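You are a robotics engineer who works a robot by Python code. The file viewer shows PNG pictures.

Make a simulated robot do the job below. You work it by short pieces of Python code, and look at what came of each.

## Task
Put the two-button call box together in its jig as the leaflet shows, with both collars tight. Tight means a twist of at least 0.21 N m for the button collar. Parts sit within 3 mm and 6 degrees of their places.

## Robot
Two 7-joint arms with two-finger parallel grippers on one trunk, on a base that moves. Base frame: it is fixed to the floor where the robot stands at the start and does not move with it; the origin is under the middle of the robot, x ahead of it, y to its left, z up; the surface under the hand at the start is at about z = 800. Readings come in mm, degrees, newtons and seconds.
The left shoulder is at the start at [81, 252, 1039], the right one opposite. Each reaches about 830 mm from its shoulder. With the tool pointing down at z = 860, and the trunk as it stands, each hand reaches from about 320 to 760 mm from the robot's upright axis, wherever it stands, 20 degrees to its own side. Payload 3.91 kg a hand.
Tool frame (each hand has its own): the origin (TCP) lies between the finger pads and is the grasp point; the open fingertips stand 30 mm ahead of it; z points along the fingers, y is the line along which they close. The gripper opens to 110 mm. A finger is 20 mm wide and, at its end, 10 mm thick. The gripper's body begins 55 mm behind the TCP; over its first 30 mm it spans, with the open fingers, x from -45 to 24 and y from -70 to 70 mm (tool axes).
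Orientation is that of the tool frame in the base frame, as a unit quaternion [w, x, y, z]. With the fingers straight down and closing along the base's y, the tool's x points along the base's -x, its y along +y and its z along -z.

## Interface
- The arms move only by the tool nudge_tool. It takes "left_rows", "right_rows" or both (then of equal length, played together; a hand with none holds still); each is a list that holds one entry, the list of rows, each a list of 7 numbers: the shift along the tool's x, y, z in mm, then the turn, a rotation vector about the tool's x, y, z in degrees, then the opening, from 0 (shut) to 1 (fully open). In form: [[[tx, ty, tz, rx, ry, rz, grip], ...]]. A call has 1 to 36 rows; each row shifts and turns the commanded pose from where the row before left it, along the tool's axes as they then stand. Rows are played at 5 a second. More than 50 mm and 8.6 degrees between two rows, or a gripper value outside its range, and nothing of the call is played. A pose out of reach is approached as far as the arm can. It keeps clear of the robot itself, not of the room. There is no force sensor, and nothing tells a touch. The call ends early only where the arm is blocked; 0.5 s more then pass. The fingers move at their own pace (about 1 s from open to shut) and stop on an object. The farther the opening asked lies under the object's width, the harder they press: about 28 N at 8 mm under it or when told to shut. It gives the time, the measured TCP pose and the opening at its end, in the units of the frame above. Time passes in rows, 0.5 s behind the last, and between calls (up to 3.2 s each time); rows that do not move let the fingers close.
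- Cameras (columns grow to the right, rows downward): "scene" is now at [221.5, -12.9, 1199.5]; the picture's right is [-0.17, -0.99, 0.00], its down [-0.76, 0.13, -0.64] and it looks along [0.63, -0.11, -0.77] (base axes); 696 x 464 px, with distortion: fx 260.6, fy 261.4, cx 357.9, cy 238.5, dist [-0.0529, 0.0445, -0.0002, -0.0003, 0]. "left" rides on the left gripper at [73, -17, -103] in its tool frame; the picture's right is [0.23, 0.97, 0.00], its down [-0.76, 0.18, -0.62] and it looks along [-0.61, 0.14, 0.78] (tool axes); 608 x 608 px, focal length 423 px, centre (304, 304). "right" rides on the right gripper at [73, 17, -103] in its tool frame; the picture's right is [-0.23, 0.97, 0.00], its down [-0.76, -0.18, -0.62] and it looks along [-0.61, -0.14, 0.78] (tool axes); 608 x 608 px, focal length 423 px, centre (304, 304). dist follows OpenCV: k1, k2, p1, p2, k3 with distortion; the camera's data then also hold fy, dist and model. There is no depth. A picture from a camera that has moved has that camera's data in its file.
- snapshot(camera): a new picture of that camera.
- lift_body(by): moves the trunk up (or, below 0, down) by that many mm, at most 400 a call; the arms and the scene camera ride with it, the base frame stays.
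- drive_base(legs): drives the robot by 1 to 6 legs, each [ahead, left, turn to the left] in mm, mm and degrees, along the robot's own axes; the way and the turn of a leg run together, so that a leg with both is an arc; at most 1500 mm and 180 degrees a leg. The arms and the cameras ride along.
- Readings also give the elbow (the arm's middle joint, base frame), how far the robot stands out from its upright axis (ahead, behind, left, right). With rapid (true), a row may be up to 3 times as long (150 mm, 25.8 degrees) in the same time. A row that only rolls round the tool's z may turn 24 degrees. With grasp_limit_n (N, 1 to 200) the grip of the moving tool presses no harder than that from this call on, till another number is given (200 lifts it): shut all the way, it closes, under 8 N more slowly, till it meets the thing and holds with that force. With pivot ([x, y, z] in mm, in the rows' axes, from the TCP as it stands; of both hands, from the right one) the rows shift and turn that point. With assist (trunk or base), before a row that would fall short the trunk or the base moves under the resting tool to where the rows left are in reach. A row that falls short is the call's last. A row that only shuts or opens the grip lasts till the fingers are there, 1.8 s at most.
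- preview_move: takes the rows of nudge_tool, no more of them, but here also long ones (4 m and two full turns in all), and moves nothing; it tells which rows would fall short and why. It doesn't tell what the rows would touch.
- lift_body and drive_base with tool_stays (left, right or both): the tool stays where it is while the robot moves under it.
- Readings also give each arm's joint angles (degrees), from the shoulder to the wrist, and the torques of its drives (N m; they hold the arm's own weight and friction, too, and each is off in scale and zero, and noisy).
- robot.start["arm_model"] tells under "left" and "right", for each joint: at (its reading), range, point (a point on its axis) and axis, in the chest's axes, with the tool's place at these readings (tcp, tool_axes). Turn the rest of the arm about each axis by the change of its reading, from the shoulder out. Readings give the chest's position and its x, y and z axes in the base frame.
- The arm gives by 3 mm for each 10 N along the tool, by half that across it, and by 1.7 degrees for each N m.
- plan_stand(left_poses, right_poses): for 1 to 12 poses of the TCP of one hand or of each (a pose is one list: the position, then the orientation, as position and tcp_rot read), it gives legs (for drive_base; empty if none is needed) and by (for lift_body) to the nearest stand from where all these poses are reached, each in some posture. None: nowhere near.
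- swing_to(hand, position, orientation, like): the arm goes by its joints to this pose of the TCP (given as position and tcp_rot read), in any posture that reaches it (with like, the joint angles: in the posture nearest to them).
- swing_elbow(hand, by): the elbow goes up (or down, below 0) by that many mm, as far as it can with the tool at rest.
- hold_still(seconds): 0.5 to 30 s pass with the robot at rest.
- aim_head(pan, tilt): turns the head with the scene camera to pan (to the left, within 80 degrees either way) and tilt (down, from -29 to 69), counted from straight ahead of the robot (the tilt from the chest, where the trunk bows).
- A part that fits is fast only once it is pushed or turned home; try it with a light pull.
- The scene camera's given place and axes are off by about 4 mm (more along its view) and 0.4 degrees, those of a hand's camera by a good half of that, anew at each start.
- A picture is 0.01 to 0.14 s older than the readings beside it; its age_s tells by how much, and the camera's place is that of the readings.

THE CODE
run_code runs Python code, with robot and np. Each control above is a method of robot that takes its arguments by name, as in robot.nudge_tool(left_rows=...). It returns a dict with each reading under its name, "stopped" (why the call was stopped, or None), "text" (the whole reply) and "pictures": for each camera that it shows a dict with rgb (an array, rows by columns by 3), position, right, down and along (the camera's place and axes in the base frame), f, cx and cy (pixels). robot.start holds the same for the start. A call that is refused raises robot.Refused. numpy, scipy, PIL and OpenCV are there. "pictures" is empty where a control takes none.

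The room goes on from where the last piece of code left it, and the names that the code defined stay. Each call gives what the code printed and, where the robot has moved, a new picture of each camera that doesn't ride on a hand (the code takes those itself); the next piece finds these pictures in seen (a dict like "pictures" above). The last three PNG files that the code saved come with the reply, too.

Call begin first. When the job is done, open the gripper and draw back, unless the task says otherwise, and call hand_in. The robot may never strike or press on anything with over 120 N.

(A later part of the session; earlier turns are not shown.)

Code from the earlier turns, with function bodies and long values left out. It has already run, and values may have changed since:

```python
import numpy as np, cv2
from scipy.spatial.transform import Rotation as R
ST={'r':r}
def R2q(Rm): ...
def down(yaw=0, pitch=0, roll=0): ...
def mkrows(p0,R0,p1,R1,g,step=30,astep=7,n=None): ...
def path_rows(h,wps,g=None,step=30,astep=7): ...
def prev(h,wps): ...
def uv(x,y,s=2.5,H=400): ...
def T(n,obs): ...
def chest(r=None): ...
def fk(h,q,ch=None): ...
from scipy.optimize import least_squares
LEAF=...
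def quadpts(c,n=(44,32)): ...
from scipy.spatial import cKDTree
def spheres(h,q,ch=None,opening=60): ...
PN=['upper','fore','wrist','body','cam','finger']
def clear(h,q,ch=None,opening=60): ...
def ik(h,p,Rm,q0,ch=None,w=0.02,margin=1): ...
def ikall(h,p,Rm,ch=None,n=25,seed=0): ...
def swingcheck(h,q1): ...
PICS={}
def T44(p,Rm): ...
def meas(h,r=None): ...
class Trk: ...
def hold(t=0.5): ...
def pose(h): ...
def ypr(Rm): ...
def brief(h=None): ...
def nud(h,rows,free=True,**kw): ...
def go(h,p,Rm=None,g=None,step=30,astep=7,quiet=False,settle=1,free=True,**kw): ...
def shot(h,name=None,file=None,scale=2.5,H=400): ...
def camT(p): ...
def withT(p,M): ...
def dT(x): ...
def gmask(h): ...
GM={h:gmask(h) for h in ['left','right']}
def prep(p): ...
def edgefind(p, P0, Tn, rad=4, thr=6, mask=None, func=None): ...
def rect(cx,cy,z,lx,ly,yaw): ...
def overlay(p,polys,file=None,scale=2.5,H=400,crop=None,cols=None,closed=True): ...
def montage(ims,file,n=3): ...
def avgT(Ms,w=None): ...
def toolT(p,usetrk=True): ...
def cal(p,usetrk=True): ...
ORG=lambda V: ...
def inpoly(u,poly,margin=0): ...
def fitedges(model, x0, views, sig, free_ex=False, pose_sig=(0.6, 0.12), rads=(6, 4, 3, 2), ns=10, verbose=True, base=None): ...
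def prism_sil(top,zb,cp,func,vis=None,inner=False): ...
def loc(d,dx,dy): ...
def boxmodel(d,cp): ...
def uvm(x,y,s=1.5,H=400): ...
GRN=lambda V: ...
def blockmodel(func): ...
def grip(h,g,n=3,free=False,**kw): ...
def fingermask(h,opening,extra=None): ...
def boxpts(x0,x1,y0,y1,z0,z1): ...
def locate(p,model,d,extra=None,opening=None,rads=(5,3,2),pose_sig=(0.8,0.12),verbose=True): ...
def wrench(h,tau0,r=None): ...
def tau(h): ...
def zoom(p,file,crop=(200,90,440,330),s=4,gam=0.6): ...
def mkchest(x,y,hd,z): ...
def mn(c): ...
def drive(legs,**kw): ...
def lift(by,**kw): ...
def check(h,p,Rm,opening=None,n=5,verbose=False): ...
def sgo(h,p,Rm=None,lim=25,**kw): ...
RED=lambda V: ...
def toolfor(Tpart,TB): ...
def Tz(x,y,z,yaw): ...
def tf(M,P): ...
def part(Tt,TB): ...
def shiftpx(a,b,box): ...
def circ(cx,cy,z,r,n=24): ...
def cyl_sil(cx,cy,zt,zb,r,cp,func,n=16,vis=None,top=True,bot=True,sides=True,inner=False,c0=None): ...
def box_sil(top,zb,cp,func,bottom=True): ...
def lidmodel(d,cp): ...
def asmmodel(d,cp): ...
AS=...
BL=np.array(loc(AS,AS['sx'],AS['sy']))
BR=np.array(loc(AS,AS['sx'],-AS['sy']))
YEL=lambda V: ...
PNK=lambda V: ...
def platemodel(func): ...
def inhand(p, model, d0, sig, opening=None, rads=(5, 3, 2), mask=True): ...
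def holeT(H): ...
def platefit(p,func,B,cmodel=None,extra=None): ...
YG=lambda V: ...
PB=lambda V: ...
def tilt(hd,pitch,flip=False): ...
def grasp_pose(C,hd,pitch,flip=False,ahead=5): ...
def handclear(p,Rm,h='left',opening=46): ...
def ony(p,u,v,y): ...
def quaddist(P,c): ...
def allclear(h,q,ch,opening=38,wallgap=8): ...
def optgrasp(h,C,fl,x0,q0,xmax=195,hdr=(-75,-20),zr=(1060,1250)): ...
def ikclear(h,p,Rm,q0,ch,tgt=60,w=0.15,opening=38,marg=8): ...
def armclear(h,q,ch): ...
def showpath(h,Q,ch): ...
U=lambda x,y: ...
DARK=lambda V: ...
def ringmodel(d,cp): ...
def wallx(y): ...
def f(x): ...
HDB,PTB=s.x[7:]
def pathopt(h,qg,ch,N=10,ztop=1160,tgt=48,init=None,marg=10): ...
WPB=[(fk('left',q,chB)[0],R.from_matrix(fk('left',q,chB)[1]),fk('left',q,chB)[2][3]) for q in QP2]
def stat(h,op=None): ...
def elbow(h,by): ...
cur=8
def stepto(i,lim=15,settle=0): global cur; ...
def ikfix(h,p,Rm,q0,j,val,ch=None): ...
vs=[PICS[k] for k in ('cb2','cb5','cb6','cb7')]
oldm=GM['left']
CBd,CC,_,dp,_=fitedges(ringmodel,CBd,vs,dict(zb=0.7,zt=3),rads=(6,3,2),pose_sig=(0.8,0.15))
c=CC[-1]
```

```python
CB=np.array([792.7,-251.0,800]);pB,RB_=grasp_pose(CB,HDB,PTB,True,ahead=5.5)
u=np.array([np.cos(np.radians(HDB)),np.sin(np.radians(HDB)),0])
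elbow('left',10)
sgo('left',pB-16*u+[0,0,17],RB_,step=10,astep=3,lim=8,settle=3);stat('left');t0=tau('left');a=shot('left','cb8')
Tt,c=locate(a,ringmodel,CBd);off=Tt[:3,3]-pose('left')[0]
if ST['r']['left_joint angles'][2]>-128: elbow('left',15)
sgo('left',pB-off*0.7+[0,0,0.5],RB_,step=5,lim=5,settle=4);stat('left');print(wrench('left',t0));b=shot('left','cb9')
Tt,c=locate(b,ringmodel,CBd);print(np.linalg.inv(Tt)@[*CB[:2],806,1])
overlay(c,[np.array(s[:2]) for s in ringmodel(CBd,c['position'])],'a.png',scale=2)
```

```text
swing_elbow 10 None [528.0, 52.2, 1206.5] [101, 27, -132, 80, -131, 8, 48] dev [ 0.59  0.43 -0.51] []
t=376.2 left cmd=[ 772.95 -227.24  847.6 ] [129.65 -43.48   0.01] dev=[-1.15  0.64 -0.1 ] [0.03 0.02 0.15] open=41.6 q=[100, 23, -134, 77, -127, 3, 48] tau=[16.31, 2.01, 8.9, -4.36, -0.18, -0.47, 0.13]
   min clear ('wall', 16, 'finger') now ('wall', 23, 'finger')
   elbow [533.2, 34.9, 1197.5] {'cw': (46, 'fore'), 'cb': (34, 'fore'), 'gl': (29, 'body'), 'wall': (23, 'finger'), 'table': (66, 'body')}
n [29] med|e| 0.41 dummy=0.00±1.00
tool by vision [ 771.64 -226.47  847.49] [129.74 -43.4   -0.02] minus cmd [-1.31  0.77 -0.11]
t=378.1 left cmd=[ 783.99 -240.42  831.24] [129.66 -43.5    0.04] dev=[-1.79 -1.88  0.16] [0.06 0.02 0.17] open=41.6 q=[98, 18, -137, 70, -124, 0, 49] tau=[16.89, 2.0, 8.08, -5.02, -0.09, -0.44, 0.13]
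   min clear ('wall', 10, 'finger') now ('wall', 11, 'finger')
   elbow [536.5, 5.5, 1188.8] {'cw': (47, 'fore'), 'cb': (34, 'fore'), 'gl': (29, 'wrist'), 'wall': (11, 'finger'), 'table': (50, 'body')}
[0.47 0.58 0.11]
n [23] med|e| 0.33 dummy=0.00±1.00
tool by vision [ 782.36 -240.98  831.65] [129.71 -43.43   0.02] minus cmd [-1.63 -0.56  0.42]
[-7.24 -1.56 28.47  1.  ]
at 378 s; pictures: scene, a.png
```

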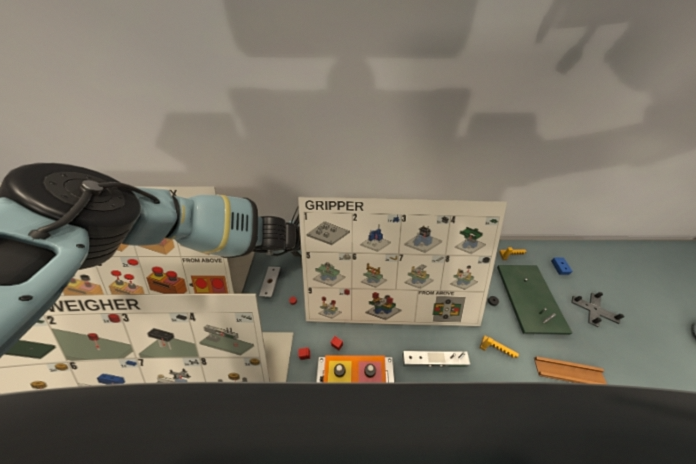

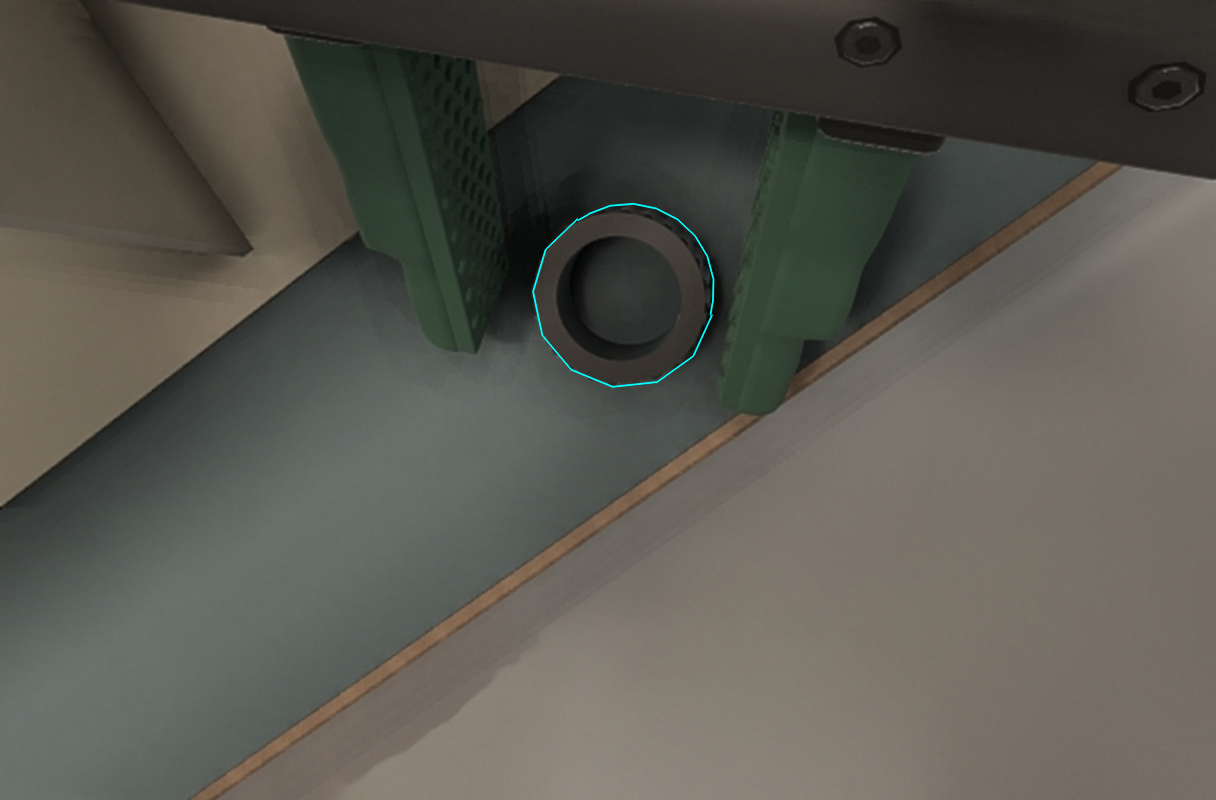

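```python
p,Rm=pose('left')
go('left',p+Rm.apply([0,-1.4,0])+[0,0,-1.2],settle=2,free=False);print(wrench('left',t0))
grip('left',34/110,2);grip('left',0,4,grasp_limit_n=18)
a=shot('left','cb10');Tt,c=locate(a,ringmodel,CBd)
TC=np.linalg.inv(Tt)@Tz(*CB[:2],800,0);print(TC[:3,3])
p,Rm=pose('left')
sgo('left',p+[0,0,6],step=3,lim=5,settle=0,free=False)
sgo('left',pB-16*u+[0,0,17],RB_,step=8,lim=5,settle=2);stat('left');b=shot('left','cb11')
print(shiftpx(a,b,(245,205,345,305)))
montage([zoom(a,None,crop=(180,160,420,340),s=3),zoom(b,None,crop=(180,160,420,340),s=3)],'m.png',2)
```

```text
t=378.8 left cmd=[ 785.07 -239.53  830.03] [129.66 -43.5    0.04] dev=[ 0.33 -0.57  1.37] [ 0.1  -0.    0.07] open=41.6 q=[98, 18, -138, 70, -124, -1, 49] tau=[17.23, 1.45, 7.82, -4.91, -0.05, -0.52, 0.17]
[0.12 0.42 0.38]
t=379.6 left cmd=[ 785.07 -239.53  830.03] [129.66 -43.5    0.04] dev=[ 0.23 -0.57  1.47] [ 0.16 -0.03  0.2 ] open=33.7 q=[98, 18, -138, 70, -124, -1, 49] tau=[16.89, 1.58, 7.96, -5.32, -0.06, -0.45, 0.15]
t=380.8 left cmd=[ 785.07 -239.53  830.03] [129.66 -43.5    0.04] dev=[ 0.23 -0.57  1.47] [0.06 0.02 0.17] open=30.6 q=[98, 18, -138, 70, -124, -1, 49] tau=[17.05, 1.55, 7.75, -5.34, -0.07, -0.47, 0.16]
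n [19] med|e| 0.37 dummy=0.00±1.00
tool by vision [ 783.56 -240.03  830.68] [129.68 -43.42   0.  ] minus cmd [-1.51 -0.5   0.65]
[-10.72  -0.03  32.1 ]
t=381.7 left cmd=[ 785.07 -239.53  836.03] [129.66 -43.5    0.04] dev=[0.33 0.03 0.17] [0.06 0.02 0.17] open=30.6 q=[100, 18, -138, 71, -124, -1, 49] tau=[16.6, 1.75, 8.41, -5.18, -0.19, -0.35, 0.08]
   min clear ('wall', 14, 'finger') now ('wall', 14, 'finger')
t=382.8 left cmd=[ 773.14 -227.26  847.64] [129.65 -43.49  -0.  ] dev=[0.56 0.56 0.06] [0.1  0.17 0.17] open=30.6 q=[100, 23, -134, 76, -126, 3, 47] tau=[16.81, 1.03, 8.85, -4.8, -0.07, -0.48, 0.19]
   min clear ('wall', 16, 'finger') now ('wall', 27, 'finger')
   elbow [533.4, 30.0, 1198.3] {'cw': (47, 'fore'), 'cb': (34, 'fore'), 'gl': (30, 'body'), 'wall': (27, 'finger'), 'table': (65, 'body')}
[-0.16  0.05  0.9 ]
at 383 s; pictures: scene, m.png
```

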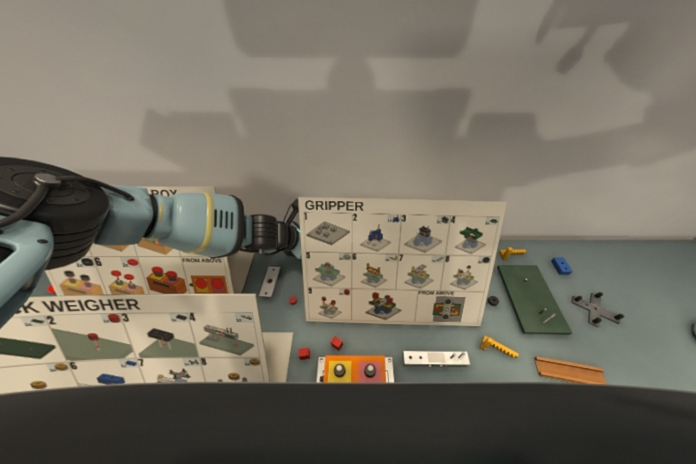

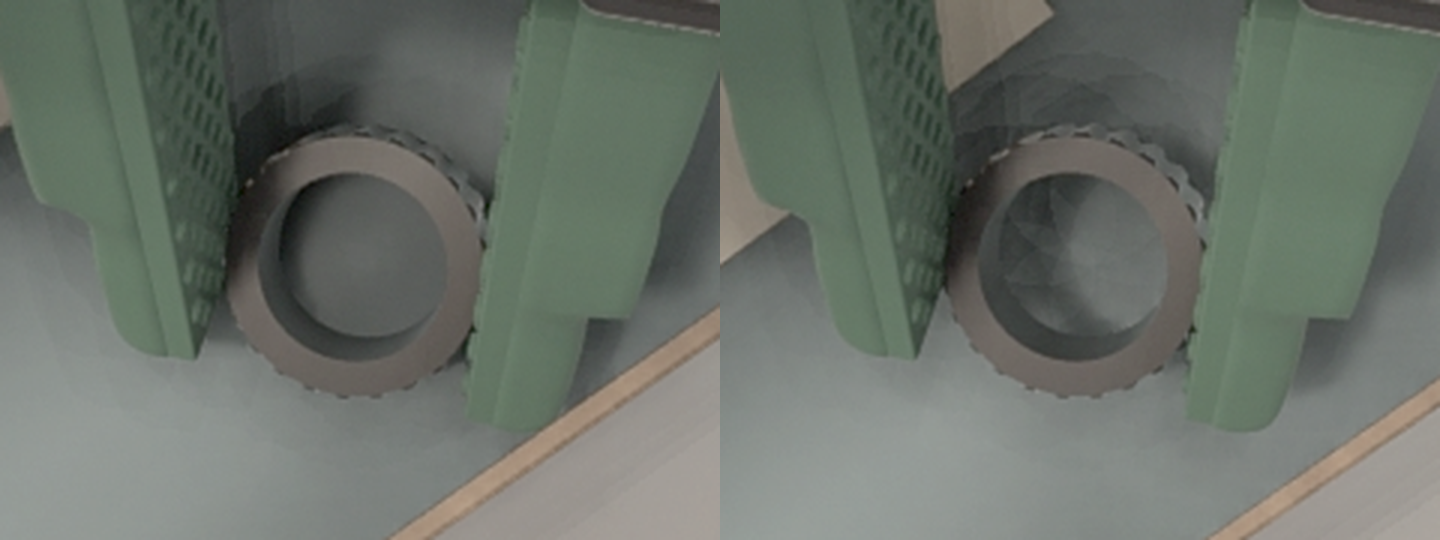

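```python
cur=1
for i in range(2,11): stepto(i,lim=10)
p,Rm=pose('left');sgo('left',p+[0,0,50],Rm,settle=1)
b=shot('left','cb12');print(shiftpx(a,b,(245,205,345,305)),ST['r']['left_opening'])
zoom(b,'a.png',crop=(180,160,420,340),s=3)
```

```text
t=383.7 left cmd=[ 781.13 -202.45  861.65] [126.31 -41.84  -6.95] dev=[0.87 0.25 0.65] [-0.11  0.24 -0.  ] open=30.6 q=[102, 26, -133, 80, -132, 8, 50] tau=[16.01, 1.11, 9.62, -4.55, -0.3, -0.29, 0.14]
   min clear ('wall', 19, 'finger') now ('wall', 19, 'finger')
   elbow [529.1, 50.8, 1209.9] {'cw': (52, 'fore'), 'cb': (32, 'wrist'), 'gl': (31, 'body'), 'wall': (19, 'finger'), 'table': (78, 'body')}
   plan [ 525.14   55.41 1201.68]
t=384.7 left cmd=[ 780.01 -181.6   887.04] [118.44 -39.65 -15.37] dev=[-0.21 -0.2   0.16] [ 0.27  0.   -0.02] open=30.6 q=[102, 32, -127, 86, -133, 16, 39] tau=[16.41, 2.15, 10.74, -3.86, -0.27, -0.39, 0.21]
   min clear ('wall', 19, 'finger') now ('wall', 20, 'finger')
   elbow [515.1, 80.9, 1213.3] {'cw': (51, 'fore'), 'cb': (30, 'wrist'), 'gl': (29, 'body'), 'wall': (20, 'finger'), 'table': (96, 'body')}
   plan [ 518.87   74.31 1222.89]
   swing_elbow 17.59427389336929 None [520.9, 69.0, 1229.3] [106, 30, -133, 86, -140, 14, 50] dev [-0.31  0.3   0.56] []
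t=386.7 left cmd=[ 759.77 -168.7   918.59] [113.49 -42.55 -16.38] dev=[-0.47 -0.6   0.31] [0.01 0.32 0.06] open=30.6 q=[107, 39, -129, 94, -134, 13, 36] tau=[15.47, 0.42, 10.22, -3.6, -0.16, -0.54, 0.13]
   min clear ('wall', 24, 'finger') now ('cb', 30, 'body')
   elbow [500.4, 113.6, 1234.5] {'cw': (54, 'fore'), 'cb': (30, 'body'), 'gl': (32, 'body'), 'wall': (39, 'finger'), 'table': (125, 'body')}
   plan [ 502.41  106.15 1243.77]
   swing_elbow 17.274357263062257 None [504.4, 107.6, 1245.2] [110, 37, -133, 94, -140, 11, 46] dev [-0.27 -0.6   0.41] []
t=388.9 left cmd=[ 723.45 -160.05  956.83] [103.64 -37.35 -30.01] dev=[-1.35  0.75  1.77] [-0.19 -0.06  0.13] open=30.6 q=[103, 48, -117, 110, -147, 32, 34] tau=[13.29, 0.88, 11.42, -1.88, -0.62, -0.4, 0.25]
   min clear ('cb', 19, 'body') now ('cb', 29, 'body')
   elbow [465.0, 152.2, 1222.6] {'cw': (33, 'fore'), 'cb': (29, 'body'), 'gl': (36, 'cam'), 'wall': (76, 'finger'), 'table': (157, 'body')}
   plan [ 479.99  138.17 1257.81]
   swing_elbow 43.210493297599896 None [482.3, 137.2, 1261.8] [112, 44, -130, 109, -155, 28, 49] dev [-1.05  1.45 -1.03] []
t=390.8 left cmd=[ 701.07 -148.74  993.67] [103.37 -35.95 -31.43] dev=[-0.97  0.64 -1.87] [-0.13  0.22 -0.03] open=30.6 q=[114, 50, -125, 118, -147, 35, 38] tau=[12.78, -0.26, 11.1, -2.45, -0.71, -0.22, 0.21]
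   min clear ('cb', 30, 'body') now ('cb', 40, 'body')
   elbow [455.4, 166.6, 1266.5] {'cw': (48, 'fore'), 'cb': (40, 'body'), 'gl': (46, 'finger'), 'wall': (99, 'finger'), 'table': (190, 'body')}
   plan [ 458.97  160.74 1274.95]
   swing_elbow 16.44822896208575 None [463.3, 160.4, 1276.0] [117, 49, -129, 118, -148, 34, 42] dev [-0.77  0.24 -1.77] []
t=392.7 left cmd=[ 686.57 -140.1  1034.96] [103.21 -36.17 -32.8 ] dev=[-0.37 -0.7  -1.46] [-0.03 -0.12  0.07] open=30.6 q=[116, 56, -120, 124, -141, 41, 32] tau=[12.19, -0.02, 11.63, -2.06, -0.69, -0.21, 0.19]
   min clear ('gl', 43, 'finger') now ('gl', 46, 'finger')
   elbow [435.2, 189.9, 1267.0] {'cw': (63, 'body'), 'cb': (65, 'body'), 'gl': (46, 'finger'), 'wall': (114, 'finger'), 'table': (228, 'body')}
   plan [ 437.04  179.7  1289.27]
   swing_elbow 30.26814402214586 None [440.3, 176.7, 1296.2] [123, 53, -129, 123, -144, 37, 39] dev [-0.27 -0.7  -1.86] []
t=394.8 left cmd=[ 676.97 -134.8  1079.95] [103.03 -37.05 -34.43] dev=[ 1.73  0.1  -0.65] [-0.07 -0.09 -0.21] open=30.6 q=[127, 58, -123, 128, -136, 41, 31] tau=[11.57, -1.26, 11.12, -2.76, -0.8, -0.27, 0.17]
   min clear ('gl', 47, 'finger') now ('gl', 58, 'finger')
   elbow [417.9, 193.7, 1297.3] {'cw': (64, 'body'), 'cb': (94, 'finger'), 'gl': (58, 'finger'), 'wall': (121, 'finger'), 'table': (273, 'body')}
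   plan [ 417.    193.49 1302.41]
   swing_elbow 13.105080082375025 None [418.9, 194.1, 1305.9] [129, 57, -126, 128, -136, 40, 33] dev [ 1.33 -0.3  -0.85] []
t=396.7 left cmd=[ 669.93 -131.49 1127.86] [102.6  -38.11 -36.47] dev=[0.77 0.39 0.74] [ 0.07 -0.03 -0.15] open=30.6 q=[131, 60, -120, 130, -129, 45, 27] tau=[10.61, -2.1, 11.23, -3.9, -0.85, -0.46, 0.2]
   min clear ('gl', 63, 'finger') now ('gl', 80, 'finger')
   elbow [400.4, 204.2, 1310.6] {'cw': (87, 'body'), 'cb': (110, 'finger'), 'gl': (80, 'finger'), 'wall': (130, 'finger'), 'table': (320, 'body')}
   plan [ 399.42  202.87 1315.27]
   swing_elbow 12.66659876089534 None [397.4, 201.1, 1322.8] [135, 59, -124, 131, -129, 43, 30] dev [0.97 0.29 1.14] []
t=398.7 left cmd=[ 664.08 -129.01 1177.59] [101.85 -39.37 -38.92] dev=[ 0.72  0.91 -0.09] [-0.   -0.1   0.08] open=30.6 q=[141, 61, -122, 132, -122, 46, 26] tau=[10.29, -3.56, 11.39, -5.24, -0.8, -0.34, 0.2]
   min clear ('gl', 85, 'finger') now ('gl', 113, 'finger')
   elbow [382.5, 208.4, 1335.7] {'cw': (117, 'body'), 'cb': (141, 'finger'), 'gl': (113, 'finger'), 'wall': (135, 'finger'), 'table': (364, 'body')}
   plan [ 384.06  208.95 1327.87]
t=399.8 left cmd=[ 664.07 -129.   1227.63] [101.85 -39.37 -38.92] dev=[-0.17  0.2   1.27] [-0.09 -0.05  0.03] open=30.6 q=[147, 60, -120, 129, -110, 47, 20] tau=[10.22, -5.01, 10.87, -6.12, -0.88, -0.48, 0.21]
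   min clear ('gl', 120, 'finger') now ('wall', 134, 'finger')
[ 8.92 -9.4   0.49] 30.6
at 400 s; pictures: scene, a.png
```

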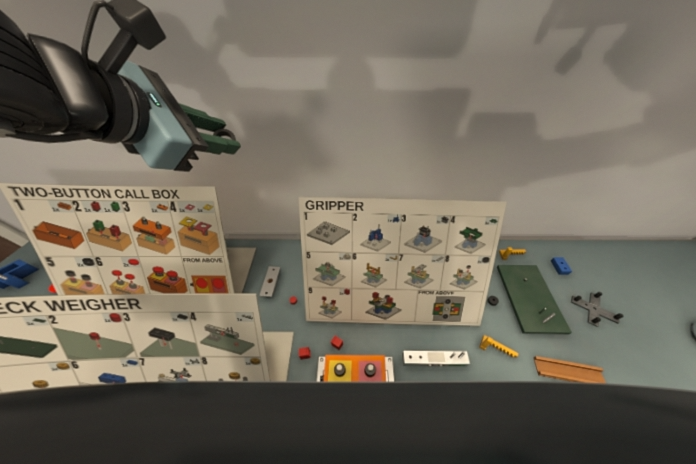

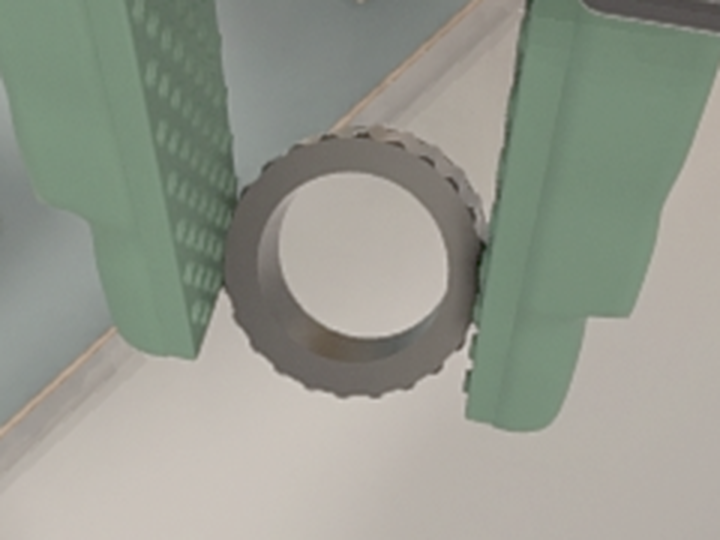

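```python
drive([[-200,0,0],[0,-230,0]]);brief()
PARK1=np.array([362,-565,800.])
for hd in (-30,-45,-60):
    Rm=tilt(hd,PTB,True);p=PARK1-Rm.apply(TC[:3,3])
    q=np.array(ST['r']['left_joint angles']);p0,R0=pose('left');rv=(R0.inv()*Rm).as_rotvec()
    mid=np.array([p[0]+20,p[1]+40,1150])
    for k,t in enumerate(np.linspace(0,1,5)[1:]): q,e=ik('left',p0+(mid-p0)*t,R0*R.from_rotvec(rv*t),q);
    print(hd,'mid',q.round(),round(e),mn(clear('left',q)))
    for t in np.linspace(0,1,5)[1:]:
        q,e=ik('left',mid+(p-mid)*t,Rm,q);print('   ',q.round(),round(e),clear('left',q),fk('left',q)[2][3].round())
```

```text
stopped None [-20.5, -531.6, -2.8] [516.0, 280.0, 600.0, 639.0] []
t=404.9 left cmd=[ 460.7 -347.4 1229.3] [101.68 -39.5  -38.93] dev=[0. 0. 0.] [ 0. -0. -0.] open=30.6 q=[147, 60, -120, 129, -110, 47, 20] tau=[10.37, -4.81, 10.74, -6.37, -0.75, -0.46, 0.17]
t=404.9 right cmd=[ 325.5 -890.6 1371.8] [-2.03 60.16 -0.15] dev=[0. 0. 0.] [-0.  0. -0.] open=109.9 q=[98, 70, -27, 135, 78, -102, 52] tau=[8.58, 1.23, 4.51, -3.09, -0.74, 0.58, 0.09]
-30 mid [ 132.   29. -107.  135. -120.   64.   90.] 0 ('gl', 279, 'finger')
    [ 121.   25. -113.  135. -136.   67.   99.] 0 {'cw': (247, 'upper'), 'cb': (463, 'upper'), 'gl': (244, 'finger'), 'wall': (417, 'finger'), 'table': (289, 'body')} [ 319. -184. 1323.]
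    [ 109.   20. -119.  131. -151.   69.  103.] 0 {'cw': (188, 'upper'), 'cb': (427, 'upper'), 'gl': (209, 'finger'), 'wall': (422, 'finger'), 'table': (209, 'body')} [ 336. -208. 1259.]
    [  98.   16. -124.  123. -162.   69.  107.] 0 {'cw': (147, 'upper'), 'cb': (406, 'upper'), 'gl': (174, 'finger'), 'wall': (426, 'finger'), 'table': (129, 'body')} [ 338. -229. 1196.]
    [ 105.   -7. -146.  111. -163.   61.  135.] 14 {'cw': (224, 'upper'), 'cb': (482, 'upper'), 'gl': (151, 'finger'), 'wall': (430, 'upper'), 'table': (54, 'body')} [ 337. -354. 1226.]
-45 mid [ 132.   36. -109.  134. -117.   50.   71.] 0 ('gl', 272, 'finger')
    [ 119.   32. -112.  134. -136.   54.   79.] 0 {'cw': (235, 'fore'), 'cb': (457, 'upper'), 'gl': (237, 'finger'), 'wall': (409, 'finger'), 'table': (289, 'body')} [ 306. -142. 1308.]
    [ 106.   29. -116.  131. -151.   56.   84.] 0 {'cw': (182, 'fore'), 'cb': (417, 'upper'), 'gl': (202, 'finger'), 'wall': (414, 'finger'), 'table': (209, 'body')} [ 321. -160. 1242.]
    [  89.   28. -114.  123. -163.   57.   80.] 0 {'cw': (137, 'upper'), 'cb': (386, 'upper'), 'gl': (167, 'finger'), 'wall': (418, 'finger'), 'table': (129, 'body')} [ 312. -166. 1152.]
    [  43.   27.  -72.  111. -163.   57.   35.] 20 {'cw': (161, 'fore'), 'cb': (417, 'upper'), 'gl': (135, 'finger'), 'wall': (416, 'finger'), 'table': (53, 'body')} [ 182. -163.  978.]
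-60 mid [ 133.   39. -113.  130. -104.   37.   45.] 0 ('gl', 266, 'finger')
    [ 118.   37. -113.  131. -126.   40.   55.] 0 {'cw': (225, 'fore'), 'cb': (460, 'upper'), 'gl': (231, 'finger'), 'wall': (403, 'finger'), 'table': (289, 'body')} [ 293. -115. 1302.]
    [ 104.   35. -113.  128. -143.   41.   60.] 0 {'cw': (176, 'fore'), 'cb': (418, 'upper'), 'gl': (196, 'finger'), 'wall': (408, 'finger'), 'table': (209, 'body')} [ 307. -129. 1232.]
    [  91.   32. -114.  120. -156.   40.   62.] 0 {'cw': (145, 'fore'), 'cb': (391, 'upper'), 'gl': (161, 'finger'), 'wall': (412, 'finger'), 'table': (129, 'body')} [ 306. -144. 1166.]
    [  74.   30. -108.  110. -163.   38.   56.] 0 {'cw': (129, 'fore'), 'cb': (380, 'upper'), 'gl': (136, 'finger'), 'wall': (417, 'finger'), 'table': (49, 'body')} [ 279. -154. 1086.]
at 405 s; pictures: scene
```

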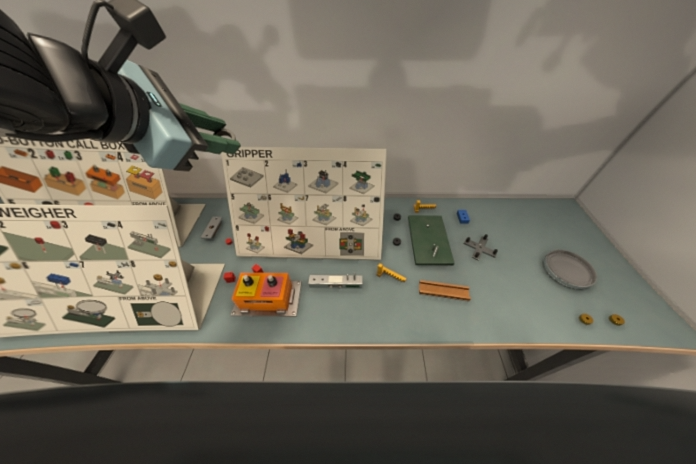

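```python
lift(-90);brief('left')
Rm=tilt(-75,PTB,True);pset=PARK1-Rm.apply(TC[:3,3]);print(pset)
sgo('left',[385,-500,1100],Rm,settle=0,step=25);stat('left')
prev('left',[(pset+[0,0,100],Rm),(pset,Rm)])
print(check('left',pset,Rm))
```

```text
stopped None [22.8, -536.1, 1147.1] [516.0, 291.0, 607.0, 633.0] []
t=407.6 left cmd=[ 460.5 -347.5 1138. ] [101.84 -39.42 -38.77] dev=[0. 0. 0.] [0. 0. 0.] open=30.6 q=[108, 62, -54, 136, -112, 77, 11] tau=[10.14, 3.1, 9.89, -4.54, -0.84, -0.57, 0.14]
[ 358.26 -551.17  830.66]
t=409.5 left cmd=[ 384.91 -500.54 1099.54] [104.92 -43.45  -0.02] dev=[ 0.09 -0.66 -0.34] [ 0.01  0.04 -0.16] open=30.6 q=[105, 41, -57, 129, -91, 73, 15] tau=[11.81, 2.62, 10.46, -3.22, -0.32, -0.74, 0.1]
   min clear ('cw', 103, 'upper') now ('cw', 102, 'upper')
   elbow [327.8, -98.9, 1100.2] {'cw': (102, 'upper'), 'cb': (333, 'upper'), 'gl': (244, 'finger'), 'wall': (381, 'body'), 'table': (244, 'upper')}
every row is in reach
(('table', 49, 'body'), np.float64(0.0018502346266334496), array([  74.53,   36.6 ,  -78.01,  125.05, -134.34,   53.87,   12.64]))
at 409 s; pictures: scene
```

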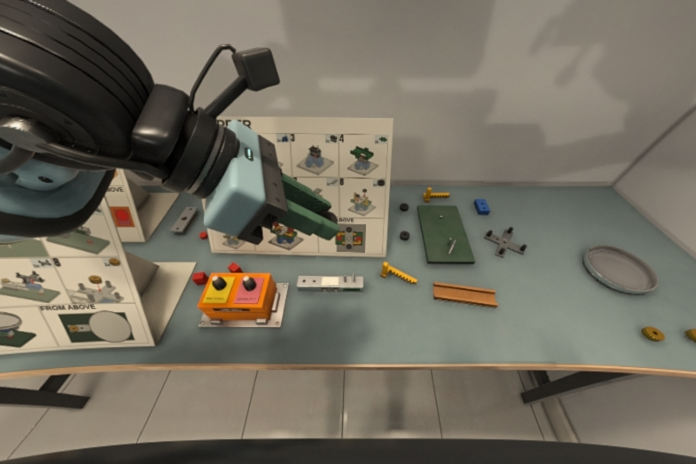

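```python
gx,gy,gz=np.meshgrid(np.linspace(-36,36,10),np.linspace(-60,60,16),np.linspace(805,865,7))
bp=np.c_[np.array(loc(AS,gx.ravel(),gy.ravel())).T,gz.ravel()]
bp=np.r_[bp,np.concatenate([circ(*B,z,r) for B in (BL,BR) for z,r in ((872,16),(880,16),(890,21),(900,21))])]
BOXT=cKDTree(bp)
def boxclear(h,q=None):
    S=spheres(h,q if q is not None else ST['r'][h+'_joint angles'],opening=ST['r'][h+'_opening']);d=BOXT.query(S[:,:3])[0]-S[:,3];return round(d.min()),PN[int(S[d.argmin(),4])]
elbow('left',70)
print(boxclear('left',check('left',pset,Rm)[2]))
sgo('left',pset+[0,0,120],Rm,settle=0,step=25);stat('left');print(boxclear('left'))
sgo('left',pset+[0,0,40],Rm,settle=0,step=20);stat('left');print(boxclear('left'))
sgo('left',pset+[0,0,6],Rm,settle=3,step=10);stat('left');print(boxclear('left'))
t0=tau('left');a=shot('left')
for dz in (3,1.5,0,-1.5,-3):
    go('left',pset+[0,0,dz],step=2,settle=2,free=False);F=wrench('left',t0);print(F)
    if F[2]<-1.5: break
b=shot('left');montage([zoom(a,None,crop=(180,160,420,340),s=3),zoom(b,None,crop=(180,160,420,340),s=3)],'m.png',2)
```

```text
swing_elbow 70 None [307.6, -76.1, 1166.9] [123, 46, -76, 129, -85, 59, 14] dev [ 0.49 -0.26 -1.44] []
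(54, 'body')
t=412.4 left cmd=[ 359.44 -551.61  950.22] [104.93 -43.54  -0.19] dev=[ 1.26 -0.69 -0.62] [ 0.05  0.06 -0.14] open=30.6 q=[106, 38, -89, 133, -119, 52, 29] tau=[11.78, 1.1, 10.75, -0.86, -0.55, -0.62, 0.11]
   min clear ('cw', 86, 'upper') now ('cw', 86, 'upper')
   elbow [333.5, -116.4, 1088.2] {'cw': (86, 'upper'), 'cb': (322, 'upper'), 'gl': (191, 'finger'), 'wall': (404, 'body'), 'table': (169, 'body')}
(114, 'body')
t=413.5 left cmd=[ 358.41 -550.57  870.72] [104.93 -43.45  -0.06] dev=[0.29 1.17 0.48] [-0.02 -0.06 -0.06] open=30.6 q=[97, 38, -95, 129, -132, 46, 28] tau=[12.06, 1.36, 10.07, 1.19, -0.28, -0.61, 0.16]
   min clear ('cw', 74, 'fore') now ('cw', 74, 'fore')
   elbow [322.2, -115.0, 1042.4] {'cw': (74, 'fore'), 'cb': (311, 'upper'), 'gl': (155, 'finger'), 'wall': (405, 'body'), 'table': (90, 'body')}
(72, 'body')
t=415.0 left cmd=[ 358.47 -552.01  837.27] [105.  -43.6   0. ] dev=[ 0.53 -2.09  2.03] [ 0.14 -0.06 -0.09] open=30.6 q=[92, 37, -96, 125, -136, 44, 27] tau=[11.42, 1.48, 10.45, 2.25, -0.36, -0.63, 0.15]
   min clear ('table', 55, 'body') now ('table', 57, 'body')
   elbow [315.6, -121.2, 1020.7] {'cw': (67, 'fore'), 'cb': (307, 'upper'), 'gl': (145, 'finger'), 'wall': (405, 'body'), 'table': (57, 'body')}
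(59, 'body')
t=415.9 left cmd=[ 358.26 -551.17  833.66] [105.  -43.6   0. ] dev=[1.44 0.07 1.24] [ 0.23  0.06 -0.05] open=30.6 q=[92, 37, -96, 125, -136, 44, 26] tau=[11.81, 2.31, 10.27, 2.69, -0.34, -0.62, 0.15]
[-0.8   1.95  1.57]
t=416.6 left cmd=[ 358.26 -551.17  832.16] [105.  -43.6   0. ] dev=[-0.46 -0.03  0.64] [ 0.23  0.06 -0.05] open=30.6 q=[92, 37, -96, 125, -137, 44, 26] tau=[11.74, 2.55, 10.28, 2.69, -0.28, -0.64, 0.12]
[-1.09  2.28  1.8 ]
t=417.3 left cmd=[ 358.26 -551.17  830.66] [105.  -43.6   0. ] dev=[0.84 0.57 1.74] [ 0.23  0.06 -0.05] open=30.6 q=[92, 37, -96, 125, -137, 44, 26] tau=[11.33, 1.47, 10.36, 2.66, -0.37, -0.61, 0.16]
[-0.48  0.62  0.53]
t=418.0 left cmd=[ 358.26 -551.17  829.16] [105.  -43.6   0. ] dev=[ 1.44 -0.53  0.84] [ 0.14 -0.06 -0.09] open=30.6 q=[91, 37, -96, 125, -137, 44, 26] tau=[10.97, 2.72, 9.18, 2.24, -0.23, -0.42, 0.14]
[-0.94  1.54 -1.  ]
t=418.7 left cmd=[ 358.26 -551.17  827.66] [105.  -43.6   0. ] dev=[ 1.34 -0.43  2.34] [-0.08 -0.1   0.08] open=30.6 q=[91, 37, -96, 125, -137, 44, 26] tau=[10.47, 2.92, 7.38, 1.44, -0.09, -0.08, 0.11]
[-0.85  0.72 -5.07]
at 419 s; pictures: scene, m.png
```

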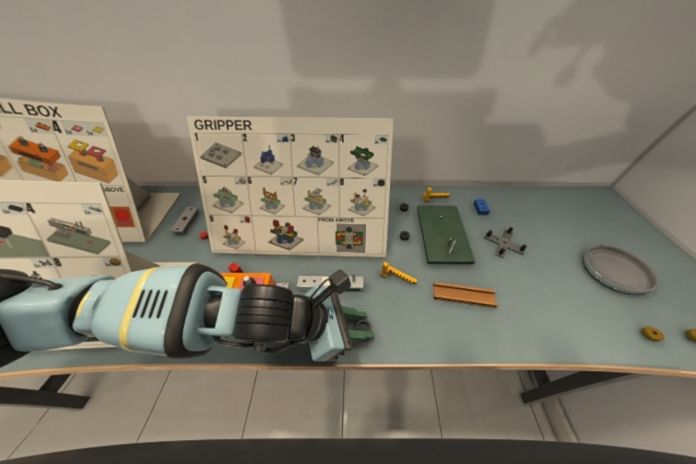

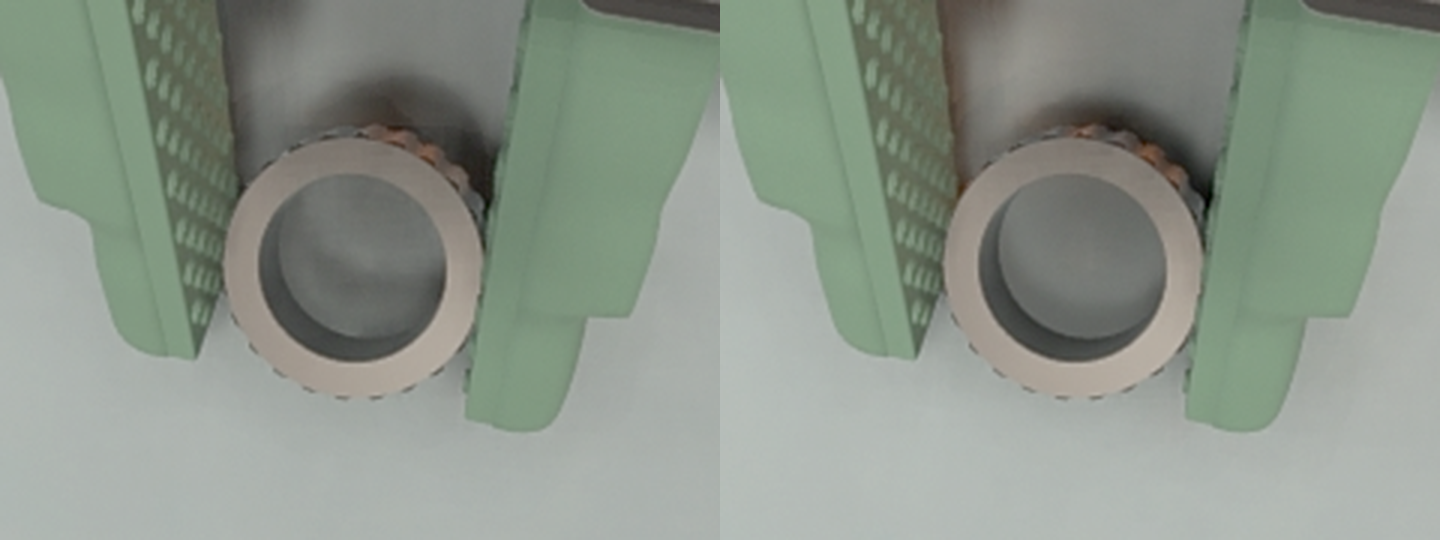

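```python
go('left',pset+[0,0,-1],step=2,settle=1,free=False)
grip('left',46/110,3)
sgo('left',pset+[0,0,40],Rm,step=10,settle=2); a=shot('left',None,'a.png',scale=1.5)
sgo('left',pset+[10,30,200],Rm,step=25,settle=0);stat('left')
sgo('left',[390,-350,1130],down(80,0),settle=0);stat('left')
sgo('left',[390,-220,1220],down(-2.6,25),settle=1);stat('left')
CA=np.array([782,458,800.]);KA=np.array([685,436,800.]);KB=np.array([455,481,800.])
for (bx,by,z) in [(120,200,1165),(160,200,1165),(160,150,1165),(160,200,1230)]:
    ch=mkchest(bx,by,-2.6,z);print(bx,by,z)
    for C,hd,pt in [(CA,-20,20),(CA,-20,0),(KA,-45,15),(KA,-70,15),(KB,-20,0)]:
        p,Rm_=grasp_pose(C,hd,pt);q,e=ik('left',p,Rm_,[100,30,-90,70,-80,70,-110],ch)
        print('  ',C[:2],hd,pt,round(e),q.round(),clear('left',q,ch,55),fk('left',q,ch)[2][3].round())
```

```text
t=419.2 left cmd=[ 358.26 -551.17  829.66] [105.  -43.6   0. ] dev=[ 1.34 -0.53  0.44] [ 0.17 -0.03 -0.02] open=30.6 q=[91, 37, -96, 125, -137, 44, 26] tau=[11.39, 1.69, 9.75, 2.23, -0.42, -0.43, 0.15]
t=420.2 left cmd=[ 358.26 -551.17  829.66] [105.  -43.6   0. ] dev=[ 1.34 -0.43  0.34] [ 0.12  0.09 -0.15] open=45.7 q=[91, 37, -96, 125, -137, 44, 26] tau=[11.79, 2.17, 10.37, 2.54, -0.34, -0.64, 0.15]
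t=421.7 left cmd=[ 358.12 -551.22  870.7 ] [105.01 -43.49   0.  ] dev=[-0.72 -0.28  0.2 ] [ 0.11 -0.09  0.09] open=45.7 q=[96, 38, -94, 129, -132, 47, 27] tau=[12.21, 1.99, 11.0, 1.84, -0.31, -0.6, 0.05]
   min clear ('table', 56, 'body') now ('cw', 74, 'fore')
t=423.6 left cmd=[ 368.41 -521.22 1030.76] [105.01 -43.5    0.  ] dev=[ 0.89 -0.28  0.54] [-0.03 -0.11  0.08] open=45.7 q=[116, 44, -83, 134, -101, 54, 22] tau=[11.96, 1.05, 11.34, -2.42, -0.41, -0.57, 0.2]
   min clear ('cw', 82, 'fore') now ('cw', 127, 'upper')
   elbow [324.4, -91.2, 1141.7] {'cw': (127, 'upper'), 'cb': (356, 'upper'), 'gl': (218, 'finger'), 'wall': (396, 'body'), 'table': (251, 'body')}
t=425.6 left cmd=[ 389.78 -349.69 1130.07] [80.02 -0.04 -0.02] dev=[-0.88  1.39  1.23] [-0.36  0.12 -0.  ] open=45.7 q=[138, 48, -82, 116, -65, 104, -25] tau=[12.34, -1.28, 10.15, -5.38, -0.19, 0.03, 0.22]
   min clear ('cw', 142, 'fore') now ('cw', 188, 'finger')
   elbow [290.4, -72.6, 1233.5] {'cw': (188, 'finger'), 'cb': (426, 'body'), 'gl': (261, 'finger'), 'wall': (365, 'body'), 'table': (282, 'upper')}
t=428.6 left cmd=[ 390.04 -220.   1220.15] [-2.62 25.01  0.01] dev=[0.06 0.4  0.75] [-0.   -0.06 -0.09] open=45.7 q=[148, 69, -74, 121, -76, 108, -126] tau=[7.95, -5.03, 8.08, -6.59, -0.53, -0.18, 0.24]
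   min clear ('cw', 148, 'finger') now ('cw', 153, 'finger')
   elbow [187.1, 9.2, 1221.0] {'cw': (153, 'finger'), 'cb': (395, 'finger'), 'gl': (329, 'finger'), 'wall': (426, 'finger'), 'table': (280, 'upper')}
120 200 1165
   [782. 458.] -20 20 0 [ 104.   41.  -98.   75. -101.   54. -160.] {'cw': (251, 'fore'), 'cb': (25, 'body'), 'gl': (613, 'body'), 'wall': (56, 'body'), 'table': (84, 'body')} [ 461.  635. 1102.]
   [782. 458.] -20 0 10 [ 105.   28.  -98.   53.  -90.   74. -171.] {'cw': (233, 'fore'), 'cb': (22, 'wrist'), 'gl': (602, 'body'), 'wall': (31, 'body'), 'table': (89, 'body')} [ 497.  566. 1102.]
   [685. 436.] -45 15 8 [ 124.   45. -128.   96.  -90.   43. -171.] {'cw': (211, 'wrist'), 'cb': (13, 'body'), 'gl': (583, 'body'), 'wall': (129, 'body'), 'table': (85, 'body')} [ 452.  654. 1178.]
   [685. 436.] -70 15 73 [ 133.   37. -146.  104. -101.   28. -171.] {'cw': (181, 'body'), 'cb': (2, 'finger'), 'gl': (573, 'body'), 'wall': (156, 'body'), 'table': (66, 'body')} [ 466.  624. 1221.]
   [455. 481.] -20 0 0 [  98.   71. -101.  135. -114.   75. -130.] {'cw': (154, 'body'), 'cb': (174, 'body'), 'gl': (622, 'body'), 'wall': (351, 'body'), 'table': (89, 'body')} [ 330.  749. 1111.]
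160 200 1165
   [782. 458.] -20 20 0 [ 104.   47.  -99.   87. -106.   55. -152.] {'cw': (259, 'fore'), 'cb': (25, 'body'), 'gl': (613, 'body'), 'wall': (56, 'body'), 'table': (84, 'body')} [ 481.  662. 1106.]
   [782. 458.] -20 0 0 [ 105.   35.  -98.   66.  -92.   74. -165.] {'cw': (254, 'upper'), 'cb': (28, 'wrist'), 'gl': (607, 'body'), 'wall': (23, 'body'), 'table': (89, 'body')} [ 522.  601. 1105.]
   [685. 436.] -45 15 0 [ 103.   55.  -99.  104. -104.   59. -170.] {'cw': (217, 'body'), 'cb': (14, 'body'), 'gl': (587, 'body'), 'wall': (124, 'body'), 'table': (87, 'body')} [ 450.  695. 1108.]
   [685. 436.] -70 15 56 [ 134.   40. -146.  110. -102.   30. -171.] {'cw': (190, 'body'), 'cb': (6, 'finger'), 'gl': (577, 'body'), 'wall': (144, 'body'), 'table': (70, 'body')} [ 494.  641. 1223.]
   [455. 481.] -20 0 0 [  95.   75. -102.  142. -118.   76. -126.] {'cw': (154, 'body'), 'cb': (174, 'body'), 'gl': (622, 'body'), 'wall': (351, 'body'), 'table': (89, 'body')} [ 350.  757. 1111.]
160 150 1165
   [782. 458.] -20 20 0 [ 103.   52.  -97.   85. -103.   54. -160.] {'cw': (251, 'fore'), 'cb': (25, 'body'), 'gl': (613, 'body'), 'wall': (56, 'body'), 'table': (84, 'body')} [ 461.  633. 1106.]
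   [782. 458.] -20 0 0 [ 106.   39.  -99.   65.  -90.   74. -171.] {'cw': (225, 'upper'), 'cb': (28, 'wrist'), 'gl': (607, 'body'), 'wall': (24, 'body'), 'table': (89, 'body')} [ 509.  574. 1109.]
   [685. 436.] -45 15 9 [ 134.   50. -144.  105.  -90.   35. -171.] {'cw': (209, 'wrist'), 'cb': (12, 'body'), 'gl': (582, 'body'), 'wall': (129, 'body'), 'table': (85, 'body')} [ 463.  630. 1211.]
   [685. 436.] -70 15 75 [ 134.   47. -146.  111. -108.   32. -171.] {'cw': (175, 'wrist'), 'cb': (-2, 'finger'), 'gl': (563, 'body'), 'wall': (150, 'body'), 'table': (63, 'body')} [ 472.  622. 1212.]
   [455. 481.] -20 0 0 [  93.   84. -100.  140. -116.   72. -137.] {'cw': (154, 'body'), 'cb': (174, 'body'), 'gl': (622, 'body'), 'wall': (351, 'body'), 'table': (89, 'body')} [ 299.  725. 1129.]
160 200 1230
   [782. 458.] -20 20 0 [  89.   39. -104.   71. -102.   46. -159.] {'cw': (249, 'fore'), 'cb': (25, 'body'), 'gl': (613, 'body'), 'wall': (56, 'body'), 'table': (84, 'body')} [ 474.  624. 1146.]
   [782. 458.] -20 0 12 [  90.   26. -102.   50.  -90.   67. -171.] {'cw': (230, 'fore'), 'cb': (20, 'wrist'), 'gl': (601, 'body'), 'wall': (33, 'body'), 'table': (90, 'body')} [ 505.  558. 1140.]
   [685. 436.] -45 15 1 [ 108.   40. -134.   91.  -91.   34. -171.] {'cw': (217, 'wrist'), 'cb': (14, 'body'), 'gl': (586, 'body'), 'wall': (125, 'body'), 'table': (86, 'body')} [ 478.  636. 1220.]
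   [685. 436.] -70 15 59 [ 114.   35. -146.   98. -105.   23. -171.] {'cw': (188, 'body'), 'cb': (7, 'finger'), 'gl': (580, 'body'), 'wall': (149, 'body'), 'table': (72, 'body')} [ 489.  616. 1247.]
   [455. 481.] -20 0 0 [  85.   67. -113.  130. -124.   66. -125.] {'cw': (154, 'body'), 'cb': (174, 'body'), 'gl': (622, 'body'), 'wall': (351, 'body'), 'table': (89, 'body')} [ 358.  738. 1163.]
at 429 s; pictures: scene, a.png
```

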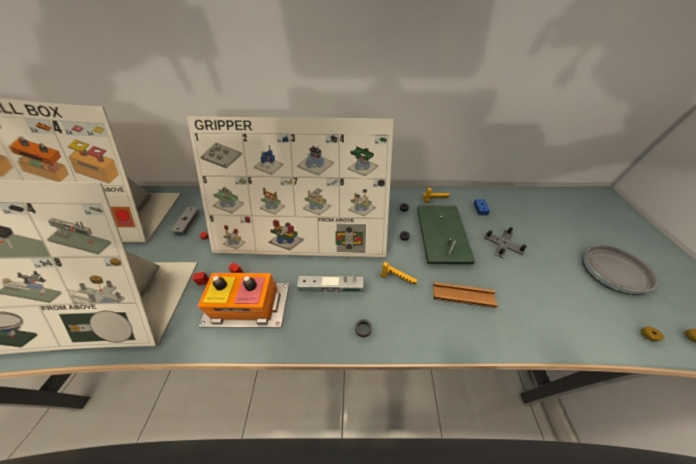

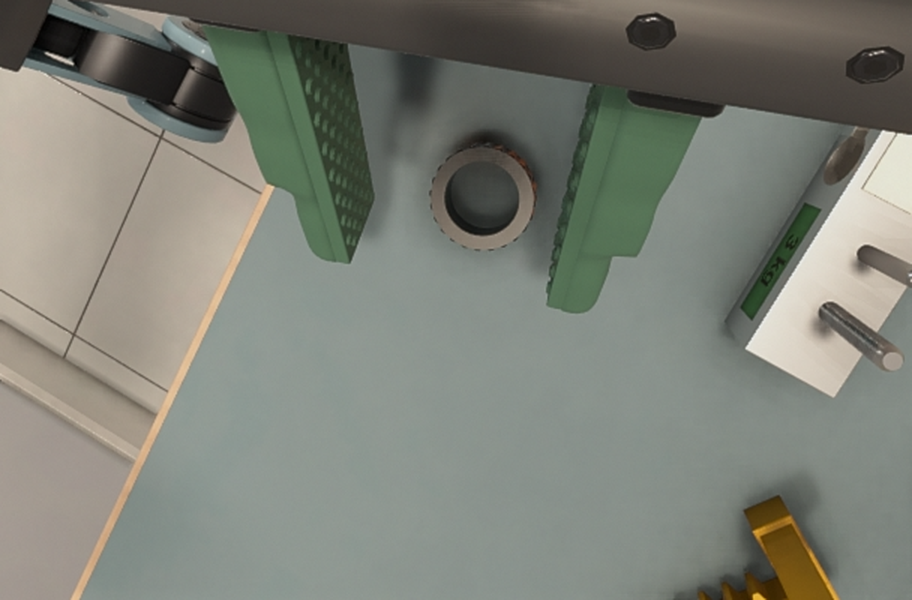

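```python
brief('right');print(ST['r']['right_elbow'])
drive([[0,150,0]]);lift(20);stat('left')
sgo('right',[380,-650,1080],down(0,10),settle=0);stat('right')
if ST['r']['right_elbow'][2]<1170: elbow('right',60)
sgo('right',[368,-565,900],down(0),settle=5); shot('right','n0')
sgo('right',[365,-572,890],down(80),settle=5); shot('right','n1')
sgo('right',[356,-567,890],down(160),settle=5); shot('right','n2')
def ringmodel2(d,cp):
    S=cyl_sil(d['cx'],d['cy'],d['zt'],d['zb'],d['r'],cp,DARK,n=16)
    # bore: top edge on the near side, bottom edge on the far side, as seen against the lighter table
    v=cp[:2]-np.array([d['cx'],d['cy']]);a0=np.arctan2(v[1],v[0]);P=lambda a,r,z:np.array([d['cx']+r*np.cos(a),d['cy']+r*np.sin(a),z])
    for z,ac in ((d['zt'],a0),(d['zb'],a0+np.pi)):
        aa=ac+np.linspace(-0.9,0.9,5);k=1/(0.5+0.5*np.cos(0.225))
        for i in range(4): S.append((P(aa[i],d['ri']*k,z),P(aa[i+1],d['ri']*k,z),DARK,P((aa[i]+aa[i+1])/2,d['ri']+2,z),None))
    return S
C1,CC,_,dp,_=fitedges(ringmodel2,dict(cx=362.5,cy=-565,zt=811.5,zb=800,r=16,ri=11),[PICS[k] for k in ('n0','n1','n2')],dict(zb=0.7),rads=(7,3,2));print(dp)
montage([overlay(c,[np.array(s[:2]) for s in ringmodel2(C1,c['position'])],scale=4,crop=(230,90,380,240)) for c in CC],'m.png',3)
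```

```text
t=428.6 right cmd=[ 325.7 -888.8 1280.1] [-1.95 60.16 -0.06] dev=[-0.1  0.2 -0.1] [0. 0. 0.] open=109.9 q=[111, 67, -16, 138, 83, -112, 54] tau=[8.65, 0.77, 3.29, -3.07, -0.72, 0.43, 0.08]
[154.9, -1099.6, 1153.1]
stopped None [-19.4, -378.5, -2.6] [420.0, 291.0, 624.0, 634.0] []
stopped None [24.3, -383.9, 1165.7] [420.0, 283.0, 620.0, 634.0] []
   elbow [219.1, 152.6, 1212.7] {'cw': (169, 'finger'), 'cb': (367, 'finger'), 'gl': (355, 'finger'), 'wall': (425, 'finger'), 'table': (300, 'upper')}
t=436.2 right cmd=[ 380.09 -649.7  1079.61] [-0.07  9.92 -0.01] dev=[ 0.31  0.4  -0.31] [-0.1   0.16 -0.06] open=109.9 q=[112, 58, -66, 128, 93, -105, 67] tau=[12.97, 0.32, 7.16, -1.05, -0.1, 0.04, 0.03]
   min clear ('gl', 250, 'finger') now ('gl', 250, 'finger')
   elbow [216.9, -912.1, 1164.0] {'cw': (415, 'finger'), 'cb': (631, 'finger'), 'gl': (250, 'finger'), 'wall': (399, 'body'), 'table': (305, 'upper')}
   swing_elbow 60 None [198.7, -917.4, 1228.8] [131, 60, -91, 128, 97, -92, 66] dev [ 0.71  0.7  -0.01] []
t=440.0 right cmd=[ 365.93 -564.49  899.85] [ 0.08 -0.21  0.03] dev=[-1.63  0.69 -0.35] [-0.14 -0.1  -0.08] open=109.9 q=[112, 43, -102, 124, 81, -80, 79] tau=[15.34, 0.68, 7.48, 1.41, 0.0, 0.01, 0.06]
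   min clear ('table', 157, 'body') now ('table', 156, 'body')
t=443.5 right cmd=[ 365.03 -572.74  890.09] [80.08 -0.06 -0.03] dev=[ 0.17 -1.56  0.51] [0.06 0.02 0.27] open=109.9 q=[115, 44, -108, 124, 81, -75, -2] tau=[14.63, 0.48, 7.25, 1.13, -0.05, -0.03, 0.04]
   min clear ('gl', 122, 'finger') now ('gl', 122, 'finger')
t=447.0 right cmd=[ 356.13 -566.53  890.2 ] [160.03  -0.    -0.05] dev=[0.47 1.43 0.6 ] [-0.04  0.02  0.16] open=109.9 q=[118, 42, -111, 126, 81, -73, -79] tau=[14.89, 0.48, 7.43, 1.18, -0.05, 0.04, 0.07]
   min clear ('gl', 124, 'finger') now ('table', 146, 'body')
n [22, 35, 35] med|e| 0.28 cx=362.19±0.38 cy=-564.08±0.39 zt=812.89±0.80 zb=800.12±0.61 r=15.64±0.13 ri=11.35±0.39
[[ 0.33 -0.1   0.04  0.01  0.02 -0.  ]
 [-0.38 -0.01  0.31 -0.   -0.03  0.  ]
 [ 0.32  0.26 -0.25 -0.01  0.02  0.  ]]
at 447 s; pictures: scene, m.png
```

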